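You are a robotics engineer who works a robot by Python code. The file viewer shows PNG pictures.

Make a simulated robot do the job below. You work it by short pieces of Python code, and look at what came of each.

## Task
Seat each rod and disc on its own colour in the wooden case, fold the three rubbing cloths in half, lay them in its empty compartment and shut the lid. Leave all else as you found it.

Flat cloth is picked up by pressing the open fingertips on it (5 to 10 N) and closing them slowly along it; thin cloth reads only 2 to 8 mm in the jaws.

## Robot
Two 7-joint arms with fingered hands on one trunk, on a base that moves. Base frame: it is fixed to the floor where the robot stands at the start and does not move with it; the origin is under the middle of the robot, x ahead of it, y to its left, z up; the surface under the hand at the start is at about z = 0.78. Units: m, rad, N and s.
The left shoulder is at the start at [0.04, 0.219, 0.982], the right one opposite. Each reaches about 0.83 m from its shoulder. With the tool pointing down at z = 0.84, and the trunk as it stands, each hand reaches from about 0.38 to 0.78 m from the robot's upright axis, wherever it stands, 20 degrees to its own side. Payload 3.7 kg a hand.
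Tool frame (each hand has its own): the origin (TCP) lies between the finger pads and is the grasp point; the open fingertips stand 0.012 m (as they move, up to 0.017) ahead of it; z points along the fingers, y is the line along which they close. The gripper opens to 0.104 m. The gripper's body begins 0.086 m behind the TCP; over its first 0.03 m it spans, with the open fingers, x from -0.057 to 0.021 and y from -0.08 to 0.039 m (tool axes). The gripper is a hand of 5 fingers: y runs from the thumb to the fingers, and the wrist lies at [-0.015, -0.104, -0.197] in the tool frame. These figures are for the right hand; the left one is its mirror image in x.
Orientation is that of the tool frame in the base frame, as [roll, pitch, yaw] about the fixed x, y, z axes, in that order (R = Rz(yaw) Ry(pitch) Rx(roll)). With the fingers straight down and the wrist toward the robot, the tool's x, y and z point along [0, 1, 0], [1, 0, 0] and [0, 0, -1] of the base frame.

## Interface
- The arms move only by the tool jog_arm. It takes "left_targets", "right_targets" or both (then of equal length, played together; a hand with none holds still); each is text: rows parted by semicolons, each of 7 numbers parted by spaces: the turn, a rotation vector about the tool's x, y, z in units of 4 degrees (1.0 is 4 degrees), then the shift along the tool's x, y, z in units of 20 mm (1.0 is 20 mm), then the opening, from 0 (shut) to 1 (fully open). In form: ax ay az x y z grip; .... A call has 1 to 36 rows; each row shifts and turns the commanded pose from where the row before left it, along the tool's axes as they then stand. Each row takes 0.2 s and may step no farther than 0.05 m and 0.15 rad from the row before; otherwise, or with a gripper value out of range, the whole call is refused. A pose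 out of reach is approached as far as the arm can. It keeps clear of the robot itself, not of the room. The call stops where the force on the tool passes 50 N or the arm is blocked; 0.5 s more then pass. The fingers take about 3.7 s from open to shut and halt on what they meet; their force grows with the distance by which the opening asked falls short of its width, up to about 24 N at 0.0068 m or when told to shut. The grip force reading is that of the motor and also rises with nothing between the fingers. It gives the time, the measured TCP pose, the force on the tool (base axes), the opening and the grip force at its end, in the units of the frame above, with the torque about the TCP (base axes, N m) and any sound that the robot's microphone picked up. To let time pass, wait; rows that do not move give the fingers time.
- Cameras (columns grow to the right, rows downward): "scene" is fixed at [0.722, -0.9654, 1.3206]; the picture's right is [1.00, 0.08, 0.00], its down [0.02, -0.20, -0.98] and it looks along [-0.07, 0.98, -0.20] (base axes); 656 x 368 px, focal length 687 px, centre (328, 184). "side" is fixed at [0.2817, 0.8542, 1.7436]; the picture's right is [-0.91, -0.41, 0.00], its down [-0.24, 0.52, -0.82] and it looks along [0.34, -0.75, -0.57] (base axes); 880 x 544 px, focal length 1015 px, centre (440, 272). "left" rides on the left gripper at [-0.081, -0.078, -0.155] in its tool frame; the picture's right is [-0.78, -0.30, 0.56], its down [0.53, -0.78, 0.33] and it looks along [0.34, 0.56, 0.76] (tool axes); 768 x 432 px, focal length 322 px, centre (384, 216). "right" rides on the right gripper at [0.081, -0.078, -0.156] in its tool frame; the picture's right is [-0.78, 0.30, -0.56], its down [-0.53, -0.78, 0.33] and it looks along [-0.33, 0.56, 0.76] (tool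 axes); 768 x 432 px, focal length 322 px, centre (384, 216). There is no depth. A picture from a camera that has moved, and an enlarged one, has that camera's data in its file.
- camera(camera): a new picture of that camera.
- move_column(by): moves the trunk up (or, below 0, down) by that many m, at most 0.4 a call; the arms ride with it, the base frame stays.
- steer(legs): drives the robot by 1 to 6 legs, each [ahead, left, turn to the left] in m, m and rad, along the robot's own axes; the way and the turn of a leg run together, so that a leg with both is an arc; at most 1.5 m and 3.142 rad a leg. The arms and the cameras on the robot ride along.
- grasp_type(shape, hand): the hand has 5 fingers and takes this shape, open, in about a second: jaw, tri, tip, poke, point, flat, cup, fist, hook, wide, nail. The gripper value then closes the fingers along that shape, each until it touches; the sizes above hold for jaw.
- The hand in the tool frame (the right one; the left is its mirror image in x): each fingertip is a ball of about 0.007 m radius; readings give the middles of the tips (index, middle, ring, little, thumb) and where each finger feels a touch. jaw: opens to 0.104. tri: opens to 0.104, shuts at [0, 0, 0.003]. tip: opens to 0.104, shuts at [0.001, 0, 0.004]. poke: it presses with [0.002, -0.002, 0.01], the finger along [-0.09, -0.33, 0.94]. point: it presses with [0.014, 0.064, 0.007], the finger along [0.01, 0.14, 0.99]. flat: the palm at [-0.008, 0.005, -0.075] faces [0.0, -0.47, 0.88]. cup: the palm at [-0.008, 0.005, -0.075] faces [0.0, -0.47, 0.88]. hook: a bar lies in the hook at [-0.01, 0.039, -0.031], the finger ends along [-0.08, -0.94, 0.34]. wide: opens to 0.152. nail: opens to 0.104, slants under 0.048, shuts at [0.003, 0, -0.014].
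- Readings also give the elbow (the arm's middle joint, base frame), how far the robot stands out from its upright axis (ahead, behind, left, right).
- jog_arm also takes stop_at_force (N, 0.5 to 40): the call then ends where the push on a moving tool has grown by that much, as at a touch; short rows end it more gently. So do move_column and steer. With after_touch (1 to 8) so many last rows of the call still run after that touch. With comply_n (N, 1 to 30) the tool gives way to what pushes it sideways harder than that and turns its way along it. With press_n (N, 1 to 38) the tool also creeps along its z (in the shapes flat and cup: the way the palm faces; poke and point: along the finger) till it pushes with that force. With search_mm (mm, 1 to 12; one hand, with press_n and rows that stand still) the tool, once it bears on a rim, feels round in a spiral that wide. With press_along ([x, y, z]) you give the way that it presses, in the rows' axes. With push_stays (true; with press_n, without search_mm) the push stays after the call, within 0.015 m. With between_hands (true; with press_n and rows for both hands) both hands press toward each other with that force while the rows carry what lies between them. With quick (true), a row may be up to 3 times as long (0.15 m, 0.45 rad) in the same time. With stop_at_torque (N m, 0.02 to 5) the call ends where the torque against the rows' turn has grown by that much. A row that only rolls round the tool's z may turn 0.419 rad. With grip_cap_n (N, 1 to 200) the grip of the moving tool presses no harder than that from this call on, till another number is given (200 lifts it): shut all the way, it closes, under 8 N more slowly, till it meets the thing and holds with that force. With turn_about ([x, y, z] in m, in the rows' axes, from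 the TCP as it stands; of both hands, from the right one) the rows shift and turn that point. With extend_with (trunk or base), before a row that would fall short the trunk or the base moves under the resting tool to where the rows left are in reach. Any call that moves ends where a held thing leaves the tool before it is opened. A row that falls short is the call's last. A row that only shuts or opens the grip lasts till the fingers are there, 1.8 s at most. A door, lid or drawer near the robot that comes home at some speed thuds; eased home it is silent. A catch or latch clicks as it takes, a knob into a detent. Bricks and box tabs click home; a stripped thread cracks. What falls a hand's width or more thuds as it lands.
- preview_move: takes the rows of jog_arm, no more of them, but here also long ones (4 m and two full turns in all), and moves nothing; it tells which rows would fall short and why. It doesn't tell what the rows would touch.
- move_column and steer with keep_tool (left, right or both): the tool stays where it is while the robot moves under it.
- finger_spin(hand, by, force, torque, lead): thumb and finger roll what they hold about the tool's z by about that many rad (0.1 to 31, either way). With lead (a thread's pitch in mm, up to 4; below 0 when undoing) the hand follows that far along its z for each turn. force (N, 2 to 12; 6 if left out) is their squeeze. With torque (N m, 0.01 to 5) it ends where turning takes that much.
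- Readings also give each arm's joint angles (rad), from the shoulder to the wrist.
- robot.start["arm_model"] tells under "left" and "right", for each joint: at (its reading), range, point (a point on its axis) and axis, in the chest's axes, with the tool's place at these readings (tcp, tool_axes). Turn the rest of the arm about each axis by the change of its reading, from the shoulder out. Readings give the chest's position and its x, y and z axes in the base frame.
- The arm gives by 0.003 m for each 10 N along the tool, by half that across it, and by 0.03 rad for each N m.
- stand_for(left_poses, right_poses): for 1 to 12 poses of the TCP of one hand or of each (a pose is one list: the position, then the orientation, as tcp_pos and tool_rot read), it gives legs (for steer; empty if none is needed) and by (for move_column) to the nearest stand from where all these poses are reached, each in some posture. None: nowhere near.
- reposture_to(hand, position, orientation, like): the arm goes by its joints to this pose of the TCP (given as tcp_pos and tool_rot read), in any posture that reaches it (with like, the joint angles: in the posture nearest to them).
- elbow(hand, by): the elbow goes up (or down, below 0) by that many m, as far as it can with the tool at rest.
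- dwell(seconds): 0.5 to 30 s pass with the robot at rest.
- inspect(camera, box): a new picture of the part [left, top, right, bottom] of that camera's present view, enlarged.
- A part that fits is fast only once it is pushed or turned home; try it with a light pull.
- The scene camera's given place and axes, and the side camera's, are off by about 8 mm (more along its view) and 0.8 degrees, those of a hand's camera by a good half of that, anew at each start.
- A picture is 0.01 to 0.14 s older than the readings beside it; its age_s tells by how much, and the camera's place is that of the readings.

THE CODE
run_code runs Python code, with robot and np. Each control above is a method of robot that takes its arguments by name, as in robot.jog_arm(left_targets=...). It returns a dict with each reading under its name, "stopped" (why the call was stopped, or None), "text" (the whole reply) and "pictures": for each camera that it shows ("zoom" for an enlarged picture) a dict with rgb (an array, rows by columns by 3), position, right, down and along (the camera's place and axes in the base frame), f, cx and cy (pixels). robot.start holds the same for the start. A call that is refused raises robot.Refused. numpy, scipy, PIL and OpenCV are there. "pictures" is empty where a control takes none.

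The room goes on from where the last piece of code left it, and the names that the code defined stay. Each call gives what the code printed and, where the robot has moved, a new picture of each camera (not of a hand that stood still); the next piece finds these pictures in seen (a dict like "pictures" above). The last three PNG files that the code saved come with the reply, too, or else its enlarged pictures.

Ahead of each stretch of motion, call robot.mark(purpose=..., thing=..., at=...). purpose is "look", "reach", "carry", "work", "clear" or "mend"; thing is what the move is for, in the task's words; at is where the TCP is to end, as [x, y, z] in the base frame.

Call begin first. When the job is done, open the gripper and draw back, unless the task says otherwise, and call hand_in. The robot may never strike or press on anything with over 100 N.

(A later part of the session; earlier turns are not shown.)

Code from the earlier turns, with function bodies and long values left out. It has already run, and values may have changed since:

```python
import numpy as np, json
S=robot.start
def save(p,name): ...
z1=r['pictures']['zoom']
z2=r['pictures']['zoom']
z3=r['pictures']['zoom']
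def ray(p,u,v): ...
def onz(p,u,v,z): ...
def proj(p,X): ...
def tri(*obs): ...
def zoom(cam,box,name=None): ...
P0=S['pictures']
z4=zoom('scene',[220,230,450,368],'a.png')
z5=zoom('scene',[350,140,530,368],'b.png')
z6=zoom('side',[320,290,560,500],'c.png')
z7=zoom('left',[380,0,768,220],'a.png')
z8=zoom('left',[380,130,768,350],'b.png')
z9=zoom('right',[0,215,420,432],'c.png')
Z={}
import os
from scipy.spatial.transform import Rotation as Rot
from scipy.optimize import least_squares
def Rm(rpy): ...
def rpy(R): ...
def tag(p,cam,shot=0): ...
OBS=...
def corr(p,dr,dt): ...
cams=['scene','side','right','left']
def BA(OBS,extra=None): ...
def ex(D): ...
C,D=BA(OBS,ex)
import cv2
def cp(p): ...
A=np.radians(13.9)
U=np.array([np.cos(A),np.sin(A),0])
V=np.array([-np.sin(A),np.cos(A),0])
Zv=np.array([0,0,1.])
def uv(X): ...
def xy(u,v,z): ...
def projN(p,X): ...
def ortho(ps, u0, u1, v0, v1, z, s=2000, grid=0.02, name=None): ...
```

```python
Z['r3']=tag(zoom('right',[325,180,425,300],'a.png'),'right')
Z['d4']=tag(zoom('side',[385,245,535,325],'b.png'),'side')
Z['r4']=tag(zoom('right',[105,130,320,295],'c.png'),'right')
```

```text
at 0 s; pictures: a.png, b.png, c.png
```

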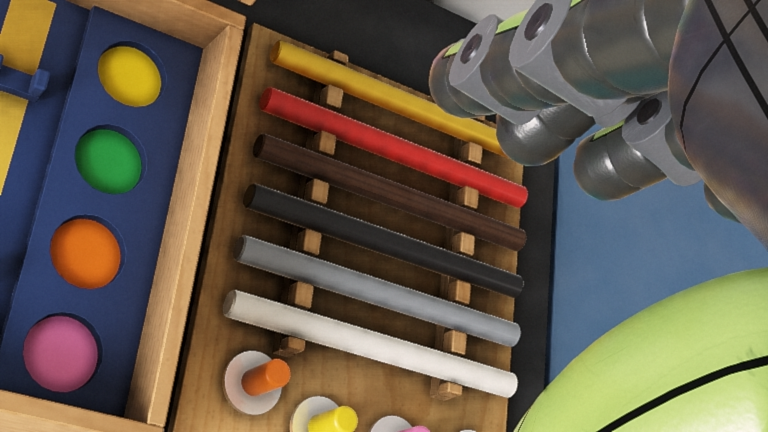

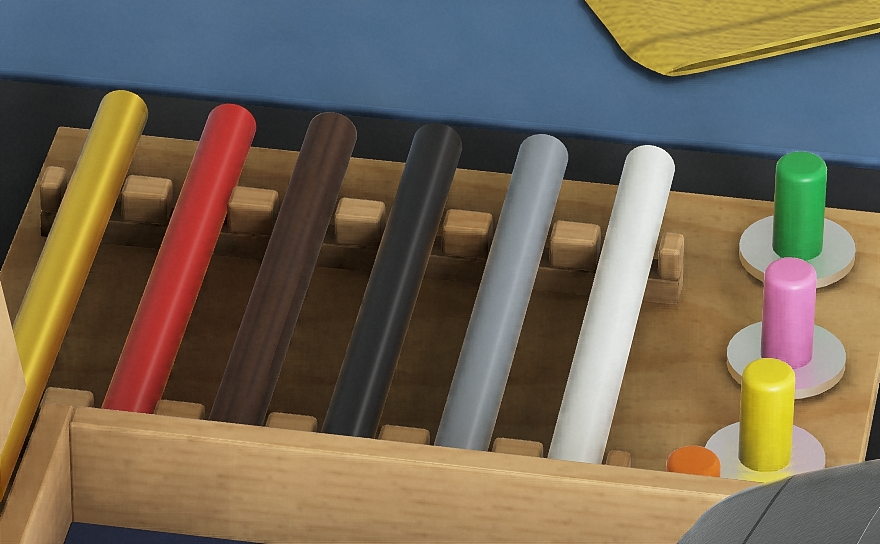

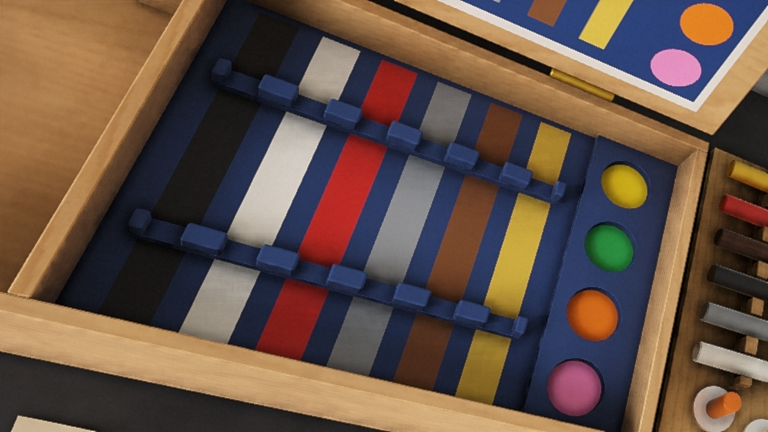

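```python
def T(*obs):
    X,e=tri(*[(cp(p),u,v) for p,u,v in obs]); return uv(X).round(4),e
r3,d4,r4=Z['r3'],Z['d4'],Z['r4']
for n,a,b in [('red',(521,196),(232,124)),('brown',(519,239),(332,133)),('black',(517,285),(437,144)),('grey',(513,334),(543,155)),('white',(510,385),(649,166))]:
    print(n,T((r3,*a),(d4,*b)))
for n,a in [('yel',(277,53)),('red',(268,100)),('brown',(259,147)),('black',(249,196)),('grey',(241,250)),('white',(231,305))]:
    print(n,'near',uv(onz(cp(r3),*a,0.802)).round(4))
print('post rack', T((r3,455,340),(d4,576,230)), T((r3,463,243),(d4,360,206)))
print('case posts')
print(T((r4,277,87),(Z['l2'],531,346),(z6,331,376)))
print(T((r4,342,110),(Z['l2'],589,291),(z6,346,332)))
print(T((r4,404,132),(Z['l2'],648,233),(z6,359,289)))
print(T((r4,461,152),(Z['l2'],709,174),(z6,372,248)))
print(T((r4,203,233),(z7,490,248),(z6,516,400)))
print(T((r4,276,256),(z7,529,212)))
print(T((r4,472,310),(z7,650,99)))
print('wells',T((r4,624,186),(z3,197,476)),T((r4,609,247),(z3,342,492)))
print('disc base', T((z1,390,361),(z3,685,268)))
ortho(cp(r4),0.54,0.78,-0.39,-0.07,0.8255,s=2800,grid=.01,name='a.png')
ortho([cp(z1),cp(r3)],0.55,0.82,-0.64,-0.38,0.802,s=2800,grid=.01,name='b.png')
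ortho(cp(r4),0.54,0.78,-0.39,-0.07,0.84,s=2800,grid=.01,name='c.png')
```

```text
red (array([ 0.7588, -0.602 ,  0.7932]), [0.0016, 0.0016])
brown (array([ 0.73  , -0.6029,  0.793 ]), [0.0015, 0.0015])
black (array([ 0.7003, -0.604 ,  0.7925]), [0.0016, 0.0016])
grey (array([ 0.6698, -0.6037,  0.7925]), [0.0012, 0.0012])
white (array([ 0.6397, -0.6047,  0.7918]), [0.0009, 0.0009])
yel near [ 0.7844 -0.4206  0.802 ]
red near [ 0.754  -0.4203  0.802 ]
brown near [ 0.725  -0.4201  0.802 ]
black near [ 0.6959 -0.4195  0.802 ]
grey near [ 0.6657 -0.4205  0.802 ]
white near [ 0.6361 -0.4205  0.802 ]
post rack (array([ 0.6532, -0.5579,  0.8004]), [0.0006, 0.0006]) (array([ 0.7129, -0.5583,  0.7998]), [0.0, 0.0])
case posts
(array([ 0.6978, -0.1392,  0.8438]), [0.0003, 0.0003, 0.0007])
(array([ 0.6975, -0.1707,  0.8437]), [0.0002, 0.0006, 0.0005])
(array([ 0.6979, -0.2028,  0.8433]), [0.0002, 0.0007, 0.0005])
(array([ 0.6979, -0.2342,  0.8435]), [0.0005, 0.0009, 0.0004])
(array([ 0.6079, -0.1385,  0.845 ]), [0.0012, 0.0011, 0.0007])
(array([ 0.6082, -0.1705,  0.8435]), [0.0003, 0.0003])
(array([ 0.609 , -0.2666,  0.8432]), [0.0, 0.0])
wells (array([ 0.7231, -0.3357,  0.8287]), [0.0002, 0.0002]) (array([ 0.677 , -0.3356,  0.8297]), [0.0004, 0.0004])
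disc base (array([ 0.5916, -0.5345,  0.7835]), [0.0006, 0.0006])
at 0 s; pictures: a.png, b.png, c.png
```

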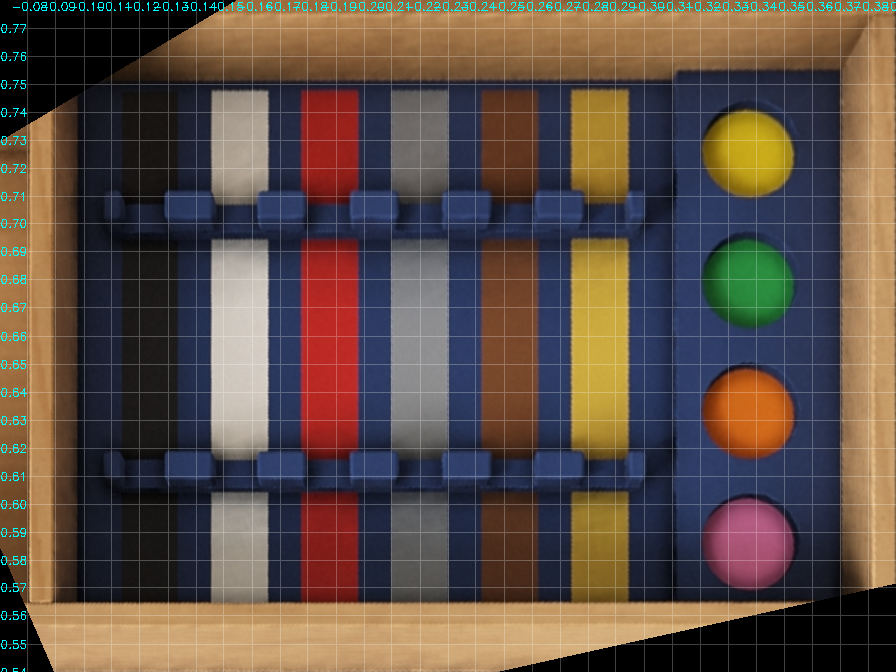

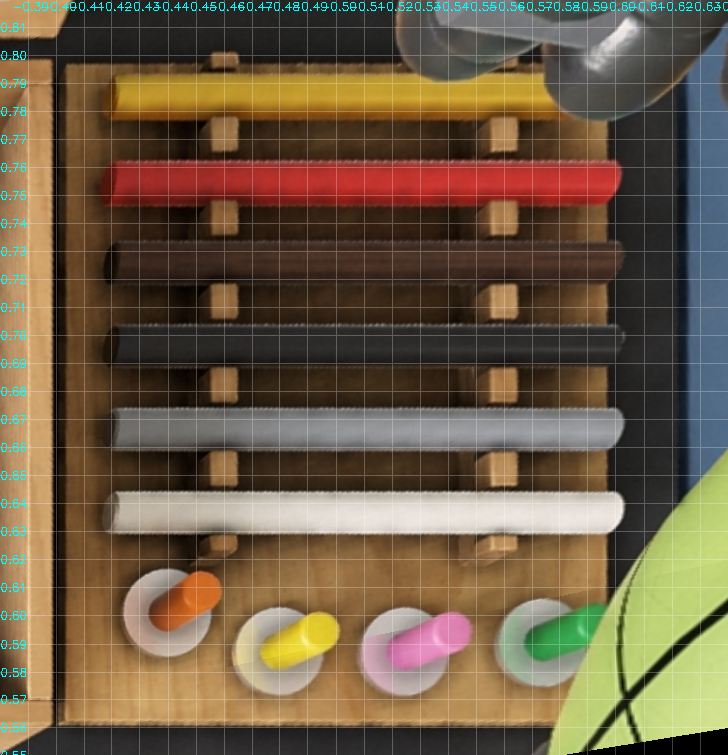

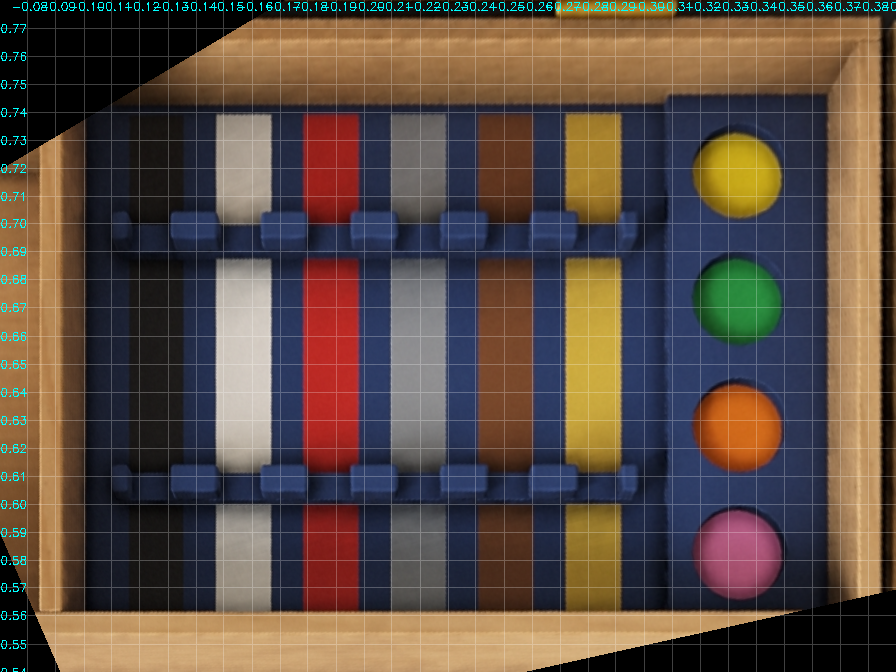

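```python
AM=S['arm_model']
def fk(hand,q):
    m=AM[hand];R=np.eye(3);t=np.zeros(3);pts=[]
    for i in range(7):
        p=np.array(m['point'][i]);a=np.array(m['axis'][i]);a=a/np.linalg.norm(a)
        pts.append(R@p+t)
        Ri=Rot.from_rotvec(a*(q[i]-m['at'][i])).as_matrix()
        t=R@(p-Ri@p)+t;R=R@Ri
    return R@np.array(m['tcp'])+t,R@np.array(m['tool_axes']).T,np.array(pts)
def toolR(yaw=0,lean=0,roll=0):
    # yaw deg about vertical from natural (y along +u); lean: fingers tip forward about tool x; roll about tool y
    R0=np.array([V,U,-Zv]).T
    return Rot.from_rotvec(Zv*np.radians(yaw)).as_matrix()@R0@Rot.from_rotvec([-np.radians(lean),0,0]).as_matrix()@Rot.from_rotvec([0,np.radians(roll),0]).as_matrix()
def pose(p,R): return list(map(float,p))+list(map(float,rpy(R)))
print(toolR(0,20).round(2))
def sf(**k):
    r=robot.stand_for(**k); return r['text']
print(sf(right_poses=[pose(xy(.786,-.51,.8),toolR())]))
print(sf(right_poses=[pose(xy(.655,-.125,.84),toolR(90))]))
print(sf(right_poses=[pose(xy(.786,-.51,.8),toolR()),pose(xy(.637,-.51,.8),toolR()),pose(xy(.655,-.125,.84),toolR(90)),pose(xy(.655,-.284,.84),toolR(90))]))
for u in (.85,.9,1.0,1.2): print(u,sf(right_poses=[pose(xy(u,-.51,.8),toolR())]))
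```

```text
[[-0.24  0.91  0.33]
 [ 0.97  0.23  0.08]
 [ 0.    0.34 -0.94]]
legs: [[0.225, -0.075, 0.0], [0.0, 0.0, 0.262]]
by: 0.1
legs: [[0.15, -0.075, 0.0], [0.0, 0.0, 0.524]]
by: 0.0
legs: [[0.225, -0.075, 0.0], [0.0, 0.0, 0.262]]
by: 0.1
0.85 legs: [[0.3, -0.075, 0.0], [0.0, 0.0, 0.262]]
by: 0.1
0.9 legs: [[0.3, -0.225, 0.0], [0.0, 0.0, 0.524]]
by: 0.1
1.0 legs: [[0.3, -0.225, 0.0], [0.0, 0.0, 0.524]]
by: 0.1
1.2 legs: None
by: None
at 0 s; pictures: scene, side
```

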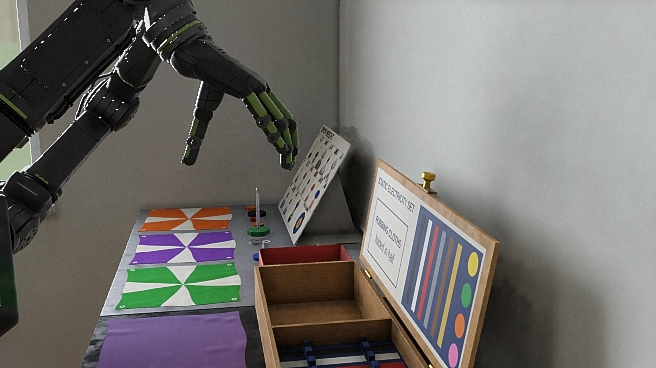

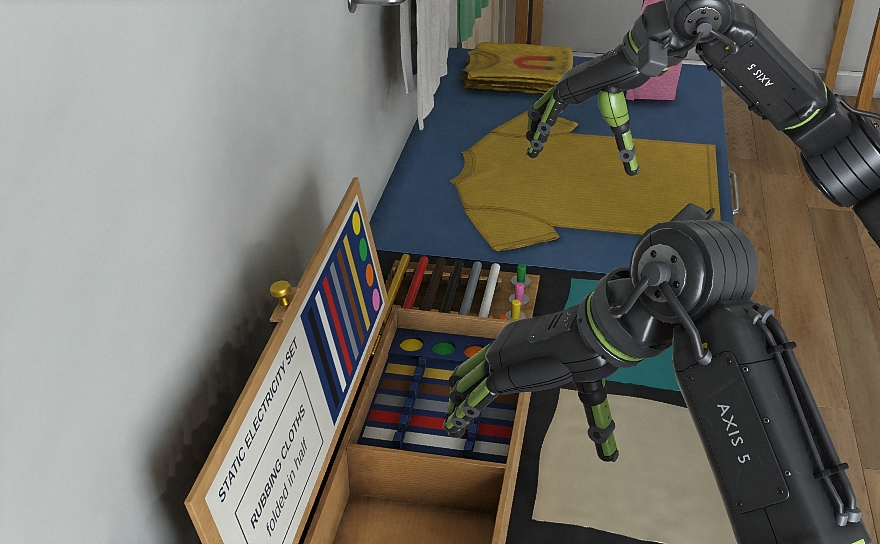

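```python
a=tag(zoom('scene',[0,130,200,368],'a.png'),'scene')
b=tag(zoom('side',[660,0,880,300],'b.png'),'side')
c=tag(zoom('scene',[130,20,330,190],'c.png'),'scene')
for uu,vv in[(18,320),(15,260),(8,200)]:
    o,d=ray(cp(P0['scene']),uu,vv)
    print([ (o+d*(y-o[1])/d[1]).round(3) for y in(-.2,-.1,0)])
```

```text
[array([ 0.285, -0.2  ,  0.976]), array([ 0.228, -0.1  ,  0.931]), array([0.171, 0.   , 0.885])]
[array([ 0.29 , -0.2  ,  1.054]), array([ 0.233, -0.1  ,  1.019]), array([0.177, 0.   , 0.984])]
[array([ 0.29 , -0.2  ,  1.128]), array([ 0.233, -0.1  ,  1.103]), array([0.176, 0.   , 1.078])]
at 0 s; pictures: a.png, b.png, c.png
```

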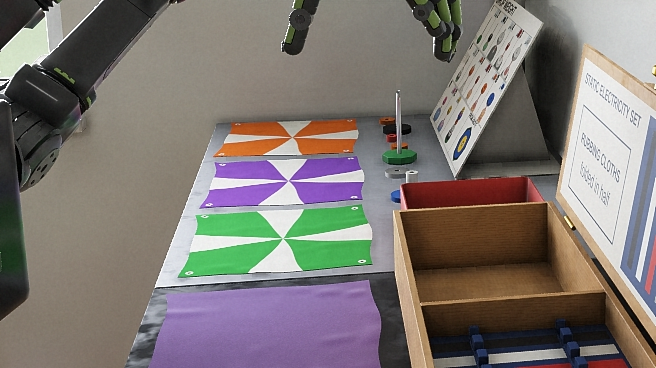

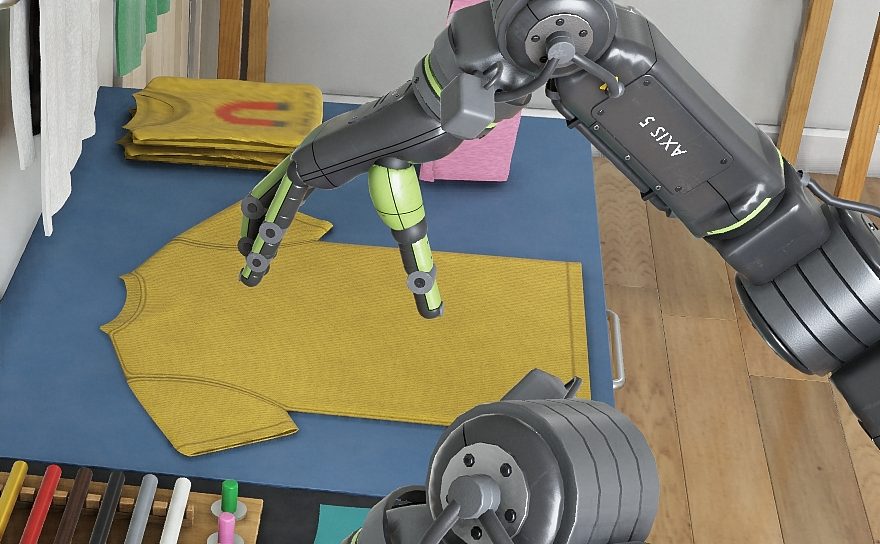

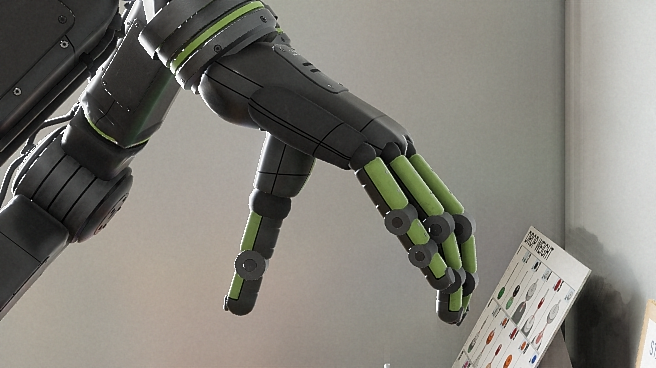

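```python
def ik(hand,p,R,q0,w=0.003):
    lo,hi=np.array(AM[hand]['range']).T
    def f(q):
        t,Rq,_=fk(hand,q)
        return np.r_[t-p,0.2*Rot.from_matrix(Rq@R.T).as_rotvec(),w*(q-q0)*0.1]
    s=least_squares(f,np.clip(q0,lo+1e-3,hi-1e-3),bounds=(lo,hi))
    r=f(s.x);return s.x,np.linalg.norm(r[:3]),np.linalg.norm(r[3:6])/.2
def chest(u0,v0,th,z=0.981):
    Rc=Rot.from_rotvec(Zv*(A+np.radians(th))).as_matrix();return xy(u0,v0,z),Rc
def test(hand,st,poses,q0=None):
    c,Rc=chest(*st);q=np.array(AM[hand]['at']) if q0 is None else np.array(q0)
    for n,p,R in poses:
        q,e,er=ik(hand,Rc.T@(p-c),Rc.T@R,q)
        pts=fk(hand,q)[2]
        print(' ',n,'err %.1fmm %.1fdeg'%(e*1e3,np.degrees(er)),q.round(2),'reach %.3f'%np.linalg.norm(pts[5]-pts[1]),'elb',uv(Rc@pts[3]+c).round(2))
ps=[('white',xy(.637,-.51,.8),toolR(0,15)),('yel',xy(.786,-.51,.8),toolR(0,15)),('mid',xy(.66,-.4,.9),toolR(45,10)),
('pY',xy(.65,-.284,.842),toolR(90,0)),('pY10',xy(.65,-.284,.842),toolR(90,10)),('pB',xy(.65,-.124,.842),toolR(90,0)),('pB10',xy(.65,-.124,.842),toolR(90,10)),
('dG',xy(.594,-.583,.805),toolR(0,0)),('wY',xy(.723,-.336,.853),toolR(0,0))]
for st in[(0.005,-.17,14),(0.005,-.15,18)]:
    print(st);test('right',st,ps)
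```

```text
(0.005, -0.17, 14)
  white err 0.0mm 0.0deg [ 1.67  1.45 -1.74  1.77 -2.21  0.78 -2.29] reach 0.418 elb [ 0.23 -0.66  0.98]
  yel err 0.0mm 0.0deg [ 1.57  0.98 -1.64  0.96 -1.83  0.64 -2.76] reach 0.560 elb [ 0.34 -0.57  0.98]
  mid err 21.5mm 14.1deg [ 2.07  1.19 -1.95  1.64 -1.57  0.8  -3.  ] reach 0.447 elb [ 0.28 -0.62  1.04]
  pY err 50.3mm 35.4deg [ 2.28  0.78 -2.57  1.81 -1.76  0.27 -3.  ] reach 0.409 elb [ 0.33 -0.54  1.12]
  pY10 err 49.9mm 35.2deg [ 2.25  0.87 -2.57  1.81 -1.81  0.1  -3.  ] reach 0.410 elb [ 0.32 -0.56  1.1 ]
  pB err 41.5mm 29.7deg [ 2.1   0.5  -2.31  1.61 -1.57  0.34 -3.  ] reach 0.453 elb [ 0.38 -0.45  1.11]
  pB10 err 39.0mm 28.6deg [ 2.13  0.52 -2.44  1.64 -1.57  0.05 -3.  ] reach 0.446 elb [ 0.37 -0.46  1.12]
  dG err 0.0mm 0.0deg [ 2.38  1.5  -2.36  1.6  -1.75  0.98 -2.75] reach 0.454 elb [ 0.21 -0.67  1.  ]
  wY err 0.0mm 0.0deg [ 2.02  0.69 -2.18  1.19 -1.58  0.92 -2.36] reach 0.528 elb [ 0.37 -0.5   1.08]
(0.005, -0.15, 18)
  white err 0.0mm 0.0deg [ 1.78  1.6  -1.83  1.78 -2.16  0.76 -2.39] reach 0.416 elb [ 0.22 -0.65  0.98]
  yel err 0.0mm 0.0deg [ 1.62  1.12 -1.73  1.   -1.76  0.61 -2.8 ] reach 0.554 elb [ 0.34 -0.56  0.99]
  mid err 23.7mm 15.6deg [ 2.36  1.31 -2.24  1.69 -1.57  0.8  -3.  ] reach 0.435 elb [ 0.28 -0.61  1.04]
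  pY err 53.8mm 36.3deg [ 2.33  0.93 -2.57  1.86 -1.8   0.4  -3.  ] reach 0.397 elb [ 0.33 -0.54  1.11]
  pY10 err 54.1mm 36.4deg [ 2.3   1.03 -2.57  1.86 -1.85  0.22 -3.  ] reach 0.396 elb [ 0.33 -0.56  1.08]
  pB err 40.6mm 29.2deg [ 2.2   0.59 -2.45  1.69 -1.57  0.29 -3.  ] reach 0.434 elb [ 0.38 -0.44  1.13]
  pB10 err 38.5mm 28.2deg [ 2.22  0.62 -2.57  1.72 -1.59  0.02 -3.  ] reach 0.430 elb [ 0.37 -0.45  1.13]
  dG err 0.0mm 0.0deg [ 2.32  1.67 -2.18  1.59 -1.81  1.09 -2.86] reach 0.456 elb [ 0.2  -0.65  0.96]
  wY err 0.0mm 0.0deg [ 2.01  0.88 -2.07  1.28 -1.7   1.   -2.37] reach 0.514 elb [ 0.37 -0.51  1.06]
at 0 s; pictures: none, as the robot has not moved
```

```python
qf=np.array([1.67,1.45,-1.74,1.77,-2.21+np.pi,-.78,-2.29+np.pi])
print('flipped');test('right',(0.005,-.17,14),ps,qf)
ps2=[('white',xy(.637,-.51,.8),toolR(0,15)),('yel',xy(.786,-.51,.8),toolR(0,15)),('mid',xy(.66,-.4,.9),toolR(-45,10)),
('pY',xy(.65,-.284,.842),toolR(-90,0)),('pB',xy(.65,-.124,.842),toolR(-90,0))]
for st in[(0.005,-.17,14),(0.005,-.05,14),(0.02,-.05,0)]:
    print(st);test('right',st,ps2)
```

```text
flipped
  white err 0.0mm 0.0deg [ 1.67  1.45 -1.74  1.77  0.93 -0.78  0.85] reach 0.418 elb [ 0.23 -0.66  0.98]
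  yel err 0.0mm 0.0deg [ 1.57  0.98 -1.64  0.96  1.31 -0.64  0.38] reach 0.560 elb [ 0.34 -0.57  0.98]
  mid err 0.0mm 0.0deg [ 1.67  1.14 -1.39  1.33  1.84 -1.07 -0.39] reach 0.505 elb [ 0.31 -0.61  1.  ]
  pY err 0.0mm 0.0deg [ 1.58  0.67 -1.35  0.85  2.01 -1.48 -1.13] reach 0.573 elb [ 0.39 -0.49  0.99]
  pY10 err 0.0mm 0.0deg [ 1.51  0.72 -1.26  0.85  2.12 -1.44 -1.21] reach 0.573 elb [ 0.39 -0.5   0.97]
  pB err 0.0mm 0.0deg [ 1.61  0.3  -1.39  0.65  1.98 -1.36 -1.  ] reach 0.591 elb [ 0.41 -0.37  1.  ]
  pB10 err 0.0mm 0.0deg [ 1.54  0.4  -1.3   0.76  2.06 -1.27 -1.04] reach 0.582 elb [ 0.41 -0.4   0.98]
  dG err 0.0mm 0.0deg [ 1.44  1.52 -1.37  1.6   1.34 -1.03  0.38] reach 0.454 elb [ 0.21 -0.67  0.98]
  wY err 0.0mm 0.0deg [ 1.63  0.76 -1.44  1.19  1.14 -1.24  0.7 ] reach 0.528 elb [ 0.38 -0.51  1.  ]
(0.005, -0.17, 14)
  white err 0.0mm 0.0deg [ 1.67  1.45 -1.74  1.77 -2.21  0.78 -2.29] reach 0.418 elb [ 0.23 -0.66  0.98]
  yel err 0.0mm 0.0deg [ 1.57  0.98 -1.64  0.96 -1.83  0.64 -2.76] reach 0.560 elb [ 0.34 -0.57  0.98]
  mid err 0.0mm 0.0deg [ 1.86  0.83 -1.7   1.52 -2.2   1.74 -1.54] reach 0.470 elb [ 0.36 -0.54  1.04]
  pY err 0.0mm 0.0deg [ 1.75  0.28 -1.77  0.81 -1.85  2.01 -0.93] reach 0.576 elb [ 0.41 -0.37  1.03]
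  pB err 16.7mm 5.2deg [ 1.68 -0.28 -1.67  0.13 -1.99  1.93 -1.06] reach 0.611 elb [ 0.36 -0.2   1.01]
(0.005, -0.05, 14)
  white err 0.0mm 0.0deg [ 1.75  1.56 -1.81  1.5  -1.8   0.63 -2.84] reach 0.475 elb [ 0.19 -0.56  0.98]
  yel err 11.9mm 5.9deg [ 1.63  1.06 -1.81  0.81 -1.57  0.51 -3.  ] reach 0.577 elb [ 0.33 -0.47  0.99]
  mid err 0.0mm 0.0deg [ 1.97  1.08 -1.83  1.52 -2.2   1.56 -1.73] reach 0.470 elb [ 0.31 -0.48  1.04]
  pY err 0.0mm 0.0deg [ 1.76  0.61 -1.74  1.05 -1.94  1.98 -1.01] reach 0.547 elb [ 0.4  -0.35  1.03]
  pB err 0.0mm 0.0deg [ 1.73  0.14 -1.77  0.65 -1.85  2.01 -0.95] reach 0.591 elb [ 0.41 -0.2   1.03]
(0.02, -0.05, 0)
  white err 0.0mm 0.0deg [ 1.53  1.19 -1.57  1.37 -1.81  0.64 -2.84] reach 0.497 elb [ 0.19 -0.56  0.98]
  yel err 19.1mm 7.9deg [ 1.58  0.68 -1.77  0.64 -1.57  0.49 -3.  ] reach 0.591 elb [ 0.32 -0.45  0.98]
  mid err 0.0mm 0.0deg [ 1.97  0.69 -1.93  1.33 -2.07  1.41 -1.7 ] reach 0.505 elb [ 0.3  -0.46  1.07]
  pY err 0.0mm 0.0deg [ 1.76  0.17 -1.84  0.71 -1.85  1.86 -1.15] reach 0.586 elb [ 0.37 -0.31  1.04]
  pB err 8.9mm 2.8deg [ 1.68 -0.35 -1.68  0.13 -2.02  1.87 -1.22] reach 0.611 elb [ 0.35 -0.14  1.01]
at 0 s; pictures: none, as the robot has not moved
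```

```python
from scipy.spatial.transform import Slerp
ST={'r':S}
def upd(r):
    ST['r']=r; return r
def cur(hand):
    r=ST['r'];return np.array(r[hand+'_tcp_pos'],float),Rm(r[hand+'_tool_rot'])
def brief(r,hands=('right',)):
    print('stopped:',r['stopped'],'| t',r.get('clock'))
    for h in hands:
        R=Rm(r[h+'_tool_rot'])
        print(h,'uvz',uv(r[h+'_tcp_pos']).round(4),'y',uv(R[:,1]).round(3),'z',uv(R[:,2]).round(3),'F',uv(r[h+'_ft_force']).round(1),'T',uv(r[h+'_torque']).round(2),'open',r[h+'_opening'],'gf',r[h+'_grasp_force'])
    for l in r['text'].split('\n'):
        if not any(l.startswith(k) for k in('left_','right_','clock','trunk','robot x','stands','chest')) or 'touch' in l: print('  ',l)
def dense(wps,blend=0.03,n=40):
    # wps: list of (p,R,g); rounded corners; returns dense arrays
    P=np.array([w[0] for w in wps]);G=np.array([w[2] for w in wps],float)
    sl=Slerp(np.arange(len(wps)),Rot.from_matrix([w[1] for w in wps]))
    N=len(wps)-1;L=np.maximum(np.linalg.norm(np.diff(P,axis=0),axis=1),1e-6)
    bl=[blend]*(N+1) if np.isscalar(blend) else blend
    s=np.linspace(0,N,N*n+1)
    lin=lambda t:np.array([np.interp(t,np.arange(N+1),P[:,i]) for i in range(3)]).T
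    X=lin(s)
    for k in range(1,N):
        a=min(.5,bl[k]/L[k-1]);b=min(.5,bl[k]/L[k])
        if a<=0: continue
        m=(s>k-a)&(s<k+b);t=((s[m]-(k-a))/(a+b))[:,None]
        X[m]=(1-t)**2*lin([k-a])+2*t*(1-t)*P[k]+t**2*lin([k+b])
    return s,X,sl,G
def sample(wpsl,v=0.03,w=0.11,blend=0.03,nmin=2,ease=0.7,gs=0.056,n=None):
    ds=[dense(x,blend) for x in wpsl];s=ds[0][0];c=np.zeros(len(s)-1)
    for _,X,sl,G in ds:
        Rr=sl(s);g=np.interp(s,np.arange(len(G)),G)
        c=np.maximum.reduce([c,np.linalg.norm(np.diff(X,axis=0),axis=1)/v,(Rr[:-1].inv()*Rr[1:]).magnitude()/w,np.abs(np.diff(g))/gs/1.3])
    cc=np.r_[0,np.cumsum(c+1e-9)]
    if n is None: n=max(nmin,int(np.ceil(cc[-1]*1.1)))
    t=np.arange(1,n+1)/n; t=t-ease*0.35*np.sin(2*np.pi*t)/(2*np.pi)
    si=np.clip(np.interp(t*cc[-1],cc,s),0,s[-1])
    return [[(np.array([np.interp(x,s,X[:,i]) for i in range(3)]),sl(x).as_matrix(),float(np.interp(x,np.arange(len(G)),G))) for x in si] for _,X,sl,G in ds]
def torows(p,R,seq):
    out=[]
    for q,Q,g in seq:
        wv=np.degrees(Rot.from_matrix(R.T@Q).as_rotvec())/4;d=R.T@(q-p)/.02
        out.append(' '.join('%.4f'%x for x in np.r_[wv,d,np.clip(g,0,1)]));p,R=q,Q
    return '; '.join(out)
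GR={'right':1.0,'left':1.0}
def plan(hand,wps,**k):
    p,R=cur(hand);return sample([[(p,R,GR[hand])]+wps],**k)[0]
def run(hand,seq,pre=False,**kw):
    p,R=cur(hand);rows=torows(p,R,seq)
    if pre: print(len(seq),'rows;',robot.preview_move(**{hand+'_targets':rows})['text']);return
    r=upd(robot.jog_arm(**{hand+'_targets':rows},**kw));GR[hand]=seq[-1][2];brief(r,(hand,));return r
def G(w): return w/0.104
# check joint swing
st=(0.003,-.17,14);c,Rc=chest(*st)
pt,Rt=xy(.625,-.51,.93),toolR(0,12)
q1,e,er=ik('right',Rc.T@(pt-c),Rc.T@Rt,qf);print(q1.round(2),e,er)
q0=np.array(S['right_joint angles'])
for t in np.linspace(0,1,11):
    p,R,pts=fk('right',q0+(q1-q0)*t)
    print(round(t,1),'tcp',uv(Rc@p+c).round(2),'cam',uv(Rc@(p+R@[.081,-.078,-.156])+c).round(2),'wrist',uv(Rc@pts[5]+c).round(2),'elb',uv(Rc@pts[3]+c).round(2))
```

```text
[ 1.91  1.39 -1.57  1.7   1.22 -1.16  0.59] 2.2758888029918715e-07 2.264543410591981e-06
0.0 tcp [ 0.59 -0.2   1.18] cam [ 0.49 -0.14  1.33] wrist [ 0.49 -0.24  1.37] elb [ 0.35 -0.4   1.17]
0.1 tcp [ 0.59 -0.14  1.19] cam [ 0.51 -0.16  1.37] wrist [ 0.51 -0.27  1.35] elb [ 0.35 -0.43  1.16]
0.2 tcp [ 0.58 -0.11  1.24] cam [ 0.54 -0.22  1.39] wrist [ 0.52 -0.31  1.33] elb [ 0.35 -0.46  1.14]
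0.3 tcp [ 0.58 -0.12  1.3 ] cam [ 0.57 -0.29  1.39] wrist [ 0.53 -0.34  1.31] elb [ 0.35 -0.49  1.13]
0.4 tcp [ 0.6  -0.17  1.35] cam [ 0.61 -0.36  1.35] wrist [ 0.53 -0.37  1.28] elb [ 0.35 -0.52  1.11]
0.5 tcp [ 0.64 -0.25  1.37] cam [ 0.64 -0.42  1.28] wrist [ 0.53 -0.4   1.25] elb [ 0.34 -0.55  1.09]
0.6 tcp [ 0.69 -0.34  1.35] cam [ 0.63 -0.44  1.19] wrist [ 0.53 -0.43  1.22] elb [ 0.32 -0.57  1.07]
0.7 tcp [ 0.73 -0.42  1.27] cam [ 0.61 -0.44  1.12] wrist [ 0.52 -0.46  1.19] elb [ 0.31 -0.6   1.05]
0.8 tcp [ 0.74 -0.48  1.15] cam [ 0.57 -0.43  1.08] wrist [ 0.51 -0.48  1.16] elb [ 0.29 -0.62  1.04]
0.9 tcp [ 0.7  -0.51  1.03] cam [ 0.53 -0.42  1.07] wrist [ 0.5  -0.5   1.13] elb [ 0.26 -0.64  1.02]
1.0 tcp [ 0.62 -0.51  0.93] cam [ 0.52 -0.43  1.07] wrist [ 0.48 -0.53  1.1 ] elb [ 0.24 -0.66  1.01]
at 0 s; pictures: none, as the robot has not moved
```

```python
def base():
    x,y,h=ST['r']['robot x, y, heading'];return uv([x,y,0])[:2],np.degrees(h-A)
def leg(u0,v0,th):
    x,y,h=ST['r']['robot x, y, heading'];dh=A+np.radians(th)-h
    d=xy(u0,v0,0)[:2]-[x,y];m=h+dh/2
    k=1 if abs(dh)<1e-4 else (dh/2)/np.sin(dh/2)
    return [float(k*(d[0]*np.cos(m)+d[1]*np.sin(m))),float(k*(-d[0]*np.sin(m)+d[1]*np.cos(m))),float(dh)]
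print(leg(0.003,-.17,14))
robot.mark(purpose='reach',thing='white rod',at=xy(.637,-.51,.80).tolist())
r=upd(robot.steer(legs=[leg(0.003,-.17,14)]));print(r['text']);print(base())
```

```text
[0.0011785199917116887, -0.17274313939340397, 0.48594686130641795]
clock: 2.2
left_tcp_pos: [0.3241, 0.2867, 1.1635]
left_tool_rot: [-3.136, -0.007, 2.061]
left_ft_force: [0.2, 0.1, 0.0]
left_torque: [-0.02, 0.02, 0.0]
left_opening: 0.1037
left_grasp_force: 0.0
left_shape: jaw
left_fingertips: [[-0.006, 0.0578, 0.0037], [0.0109, 0.0591, 0.0038], [0.0283, 0.0596, -0.0001], [0.0425, 0.057, -0.0179], [0.0002, -0.0594, 0.0021]]
left_joint angles: [2.543, 0.768, -1.723, 1.37, 1.782, -1.7, 0.593]
left_elbow: [0.0, 0.2961, 1.1799]
right_tcp_pos: [0.6204, -0.0471, 1.1757]
right_tool_rot: [-3.14, 0.005, 2.059]
right_ft_force: [0.2, 0.1, 0.1]
right_torque: [-0.02, 0.04, 0.0]
right_opening: 0.1037
right_grasp_force: 0.2
right_shape: jaw
right_fingertips: [[0.0062, 0.0583, 0.0034], [-0.0113, 0.0587, 0.0038], [-0.0282, 0.0589, 0.0005], [-0.0429, 0.056, -0.0192], [0.0, -0.0593, 0.0023]]
right_joint angles: [2.234, 0.319, -1.335, 0.819, -1.728, 1.761, -2.658]
right_elbow: [0.4299, -0.2979, 1.1752]
trunk travel left (down, up): [-0.218, 0.253]
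robot x, y, heading: [0.0408, -0.1653, 0.49]
stands out: [0.64, 0.43, 0.5, 0.37]
chest position: [0.0436, -0.1629, 0.9808]
chest axes: [[0.8825, 0.4703, -0.0014], [-0.4703, 0.8825, -0.0003], [0.0011, 0.0009, 1.0]]
(array([-1.04462973e-04, -1.70260739e-01]), np.float64(14.174931961410337))
at 2 s; pictures: scene, right, left, side
```

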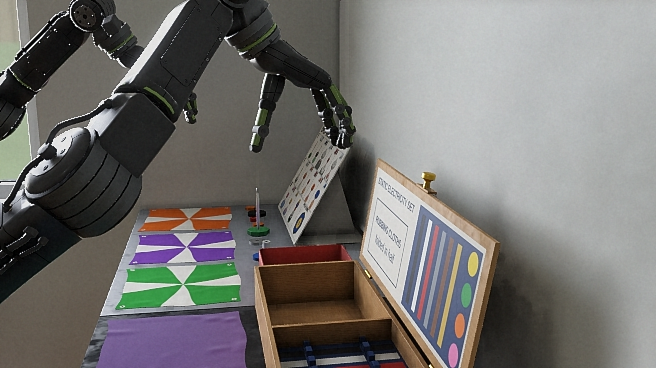

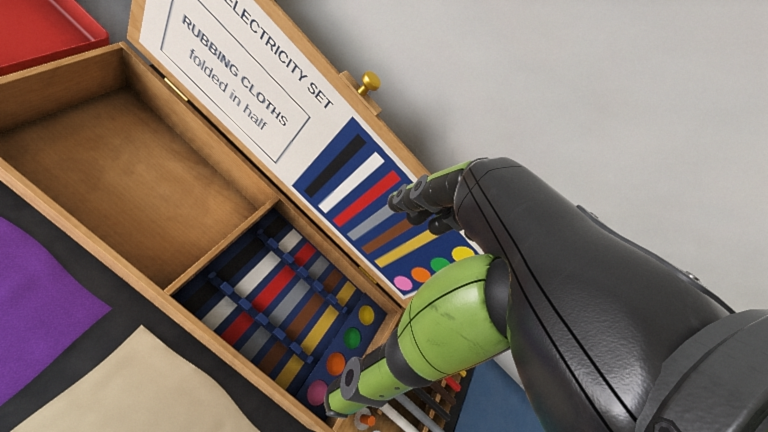

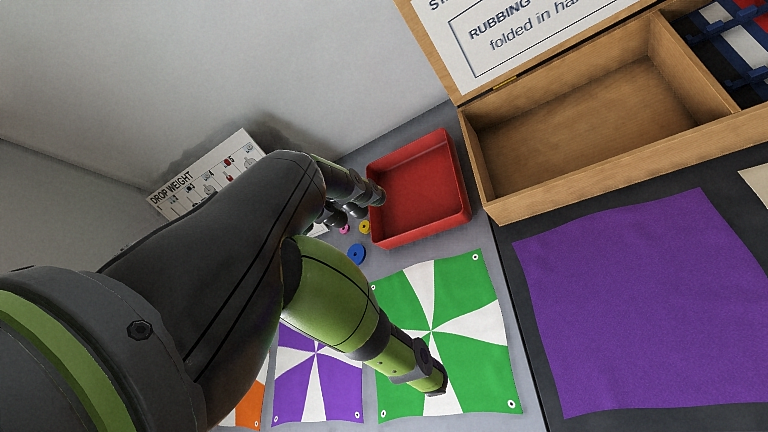

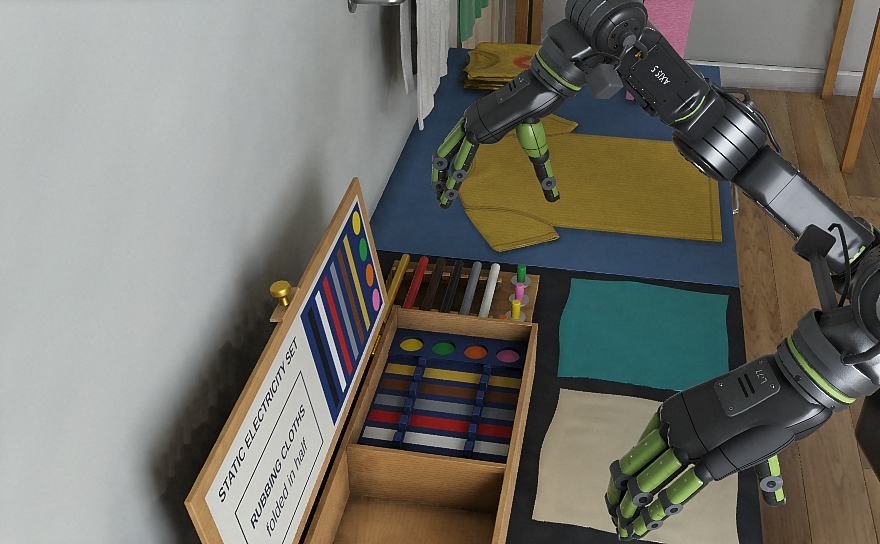

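```python
P1={k:tag(v,k,1) for k,v in seen.items()}
Z['d5']=tag(zoom('side',[350,320,535,470],'d5.png'),'side')
Z['d6']=tag(zoom('side',[520,265,770,544],'d6.png'),'side')
Z['r5']=tag(zoom('right',[165,195,400,420],'r5.png'),'right',1)
Z['r6']=tag(zoom('right',[270,50,480,300],'r6.png'),'right',1)
r=upd(robot.grasp_type(shape='tri',hand='right'));print(r['right_fingertips'],r['right_opening'])
try:
    r=upd(robot.reposture_to(hand='right',position=xy(.615,-.51,.91).tolist(),orientation=rpy(toolR(0,15)).tolist(),like=q1.tolist()));brief(r);print(r['right_joint angles'])
except robot.Refused as e: print('refused',e)
```

```text
[[0.0088, 0.0585, 0.0032], [-0.0088, 0.0588, 0.0038], [-0.0253, -0.0068, -0.0511], [-0.0361, -0.0088, -0.0553], [0.0, -0.0593, 0.0023]] 0.1021
stopped: None | t 8.0
right uvz [ 0.6152 -0.51    0.909 ] y [ 0.966 -0.     0.257] z [ 0.257  0.003 -0.966] F [ 0.2 -0.4  0.1] T [0.03 0.03 0.04] open 0.1021 gf 0.0
[1.78, 1.477, -1.492, 1.806, 1.145, -1.087, 0.648]
at 8 s; pictures: scene, right, side, d6.png, r5.png, r6.png
```

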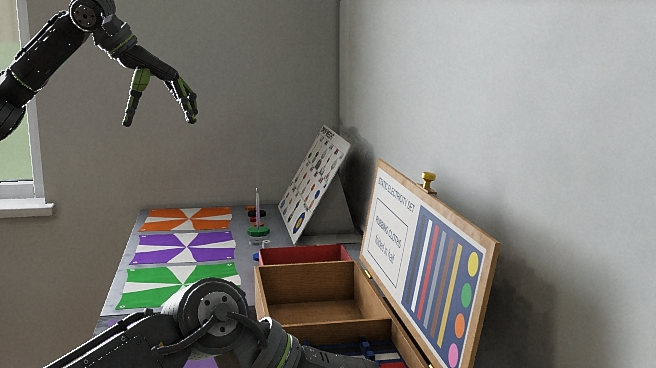

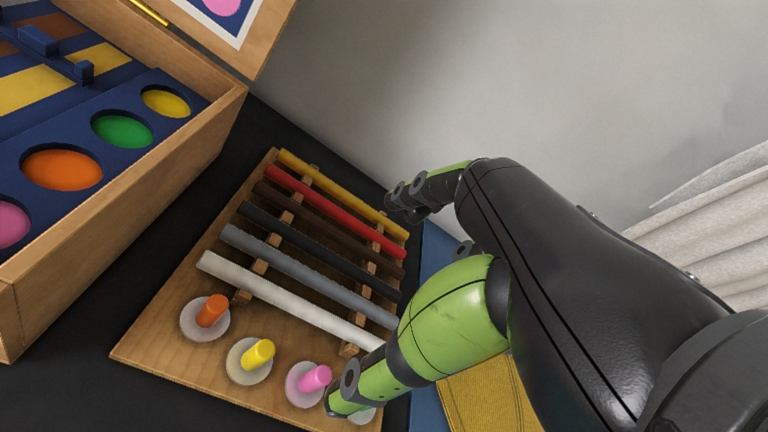

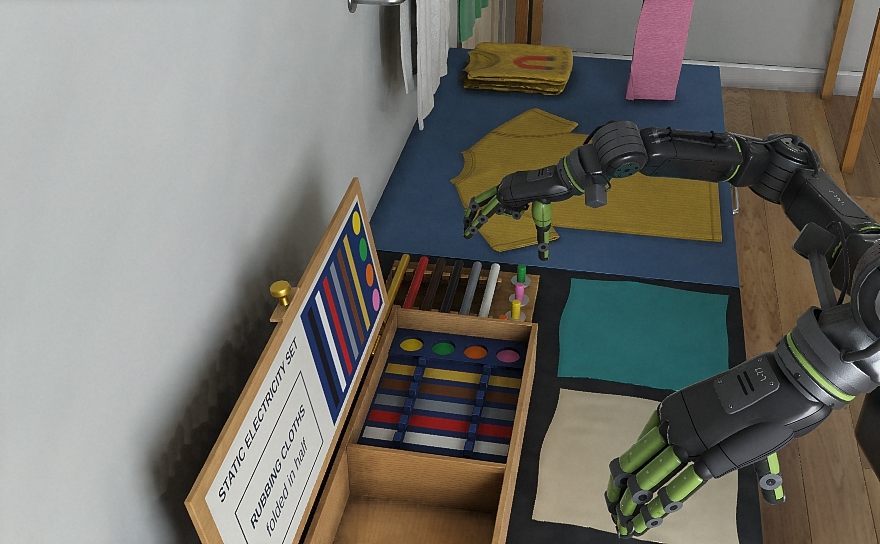

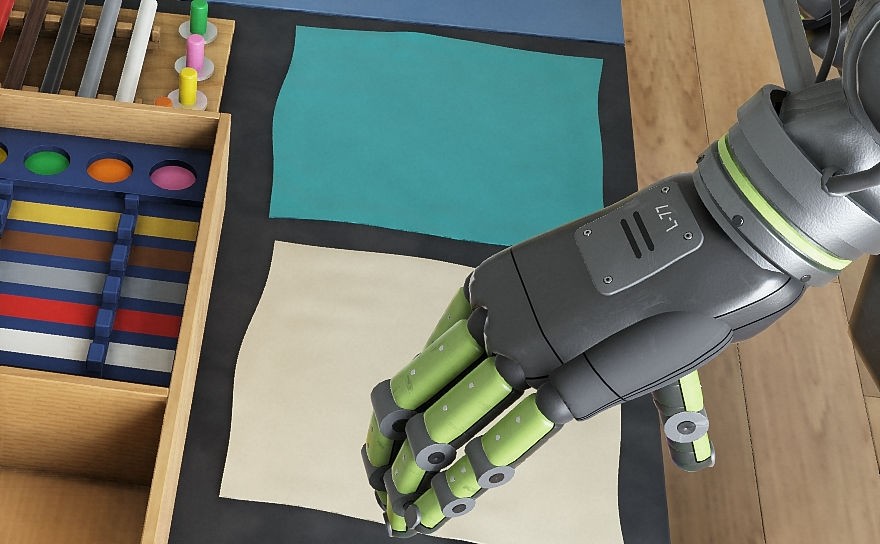

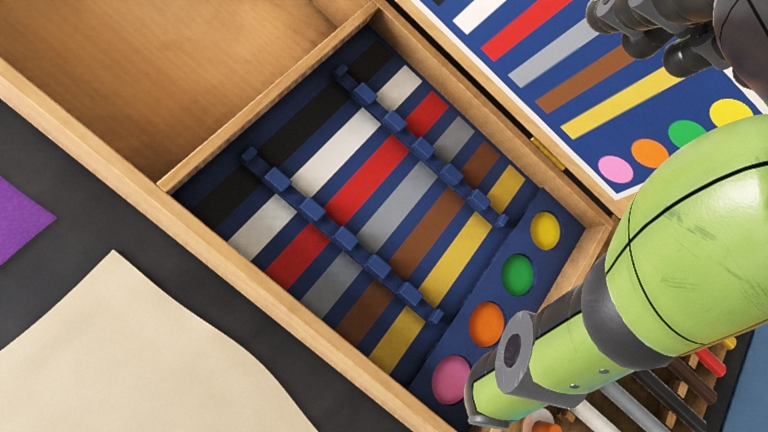

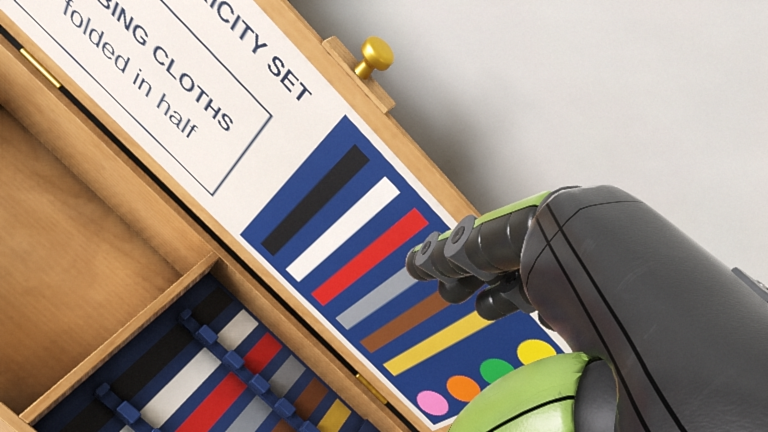

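```python
SH={0:S}
def shot(n):
    SH[n]=ST['r']
P2={k:tag(v,k,2) for k,v in seen.items()};shot(2)
Z['r7']=tag(zoom('right',[170,135,430,432],'a.png'),'right',2)
Z['r8']=tag(zoom('right',[0,40,260,260],'b.png'),'right',2)
Z['d7']=tag(zoom('side',[425,180,575,300],'c.png'),'side')
p,R=cur('right')
for i in(0,1,4):
    X=p+R@np.array(ST['r']['right_fingertips'][i]);print(i,proj(cp(Z['d7']),X).round(1),proj(Z['r7'],X).round(1))
```

```text
0 [288.3 236.4] [524.2  88.3]
1 [295.6 209.5] [551.3 108.5]
4 [633.2 333.7] [447.  363.1]
at 8 s; pictures: a.png, b.png, c.png
```

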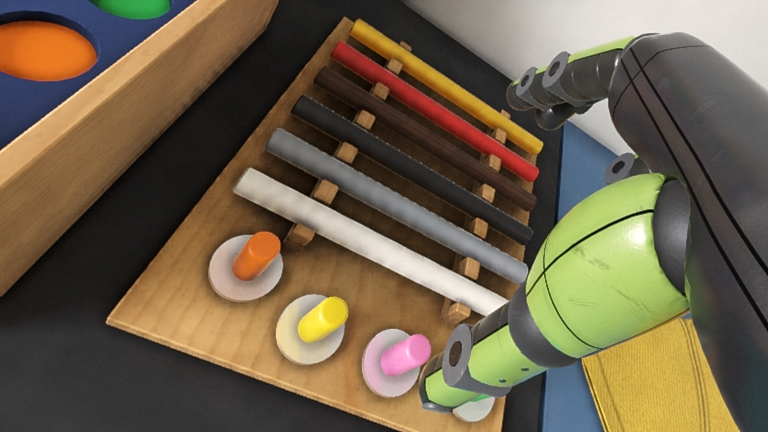

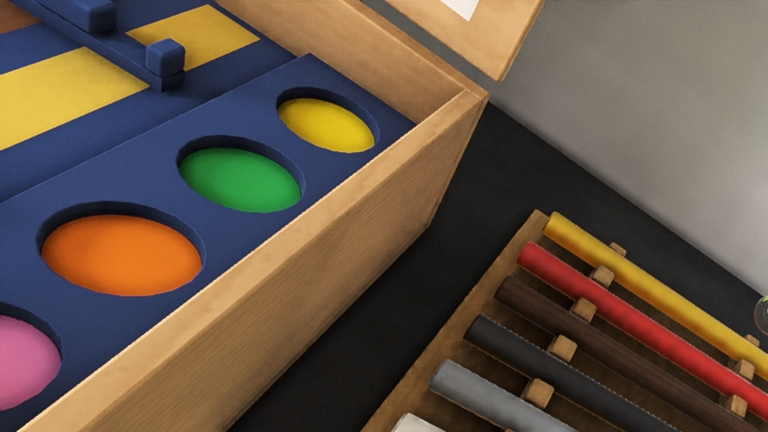

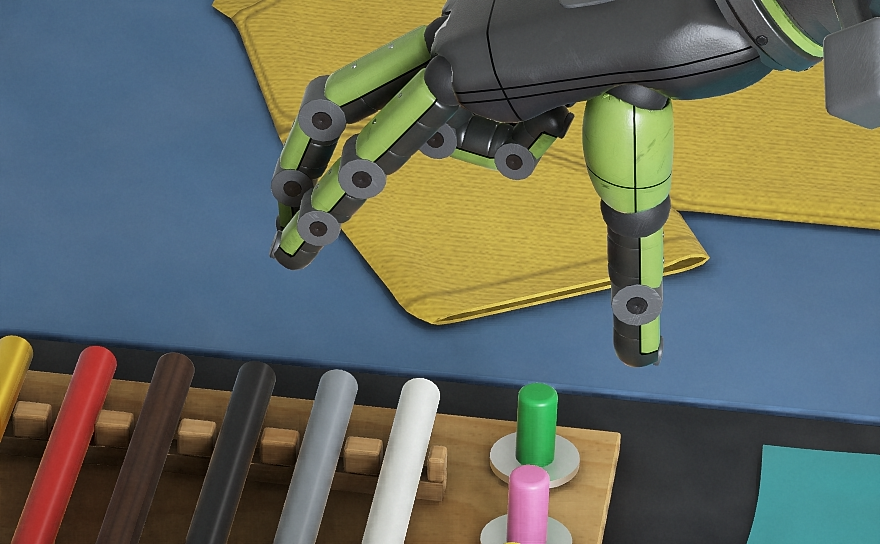

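View /workdir/runs/start0/d5.png

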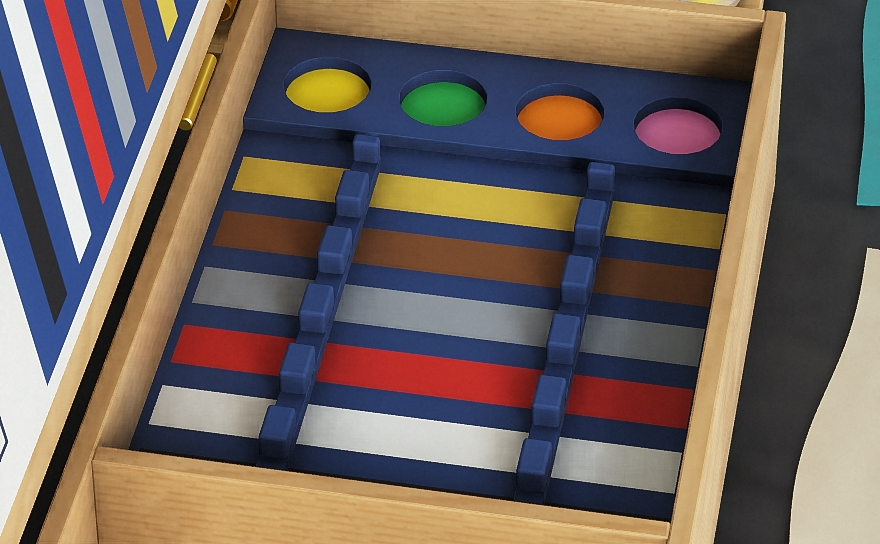

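```python
Z['r9']=tag(zoom('right',[330,160,460,232],'a.png'),'right',2)
Z['r10']=tag(zoom('right',[270,355,400,428],'b.png'),'right',2)
Z['r11']=tag(zoom('right',[175,215,400,400],'c.png'),'right',2)
```

```text
at 8 s; pictures: a.png, b.png, c.png
```

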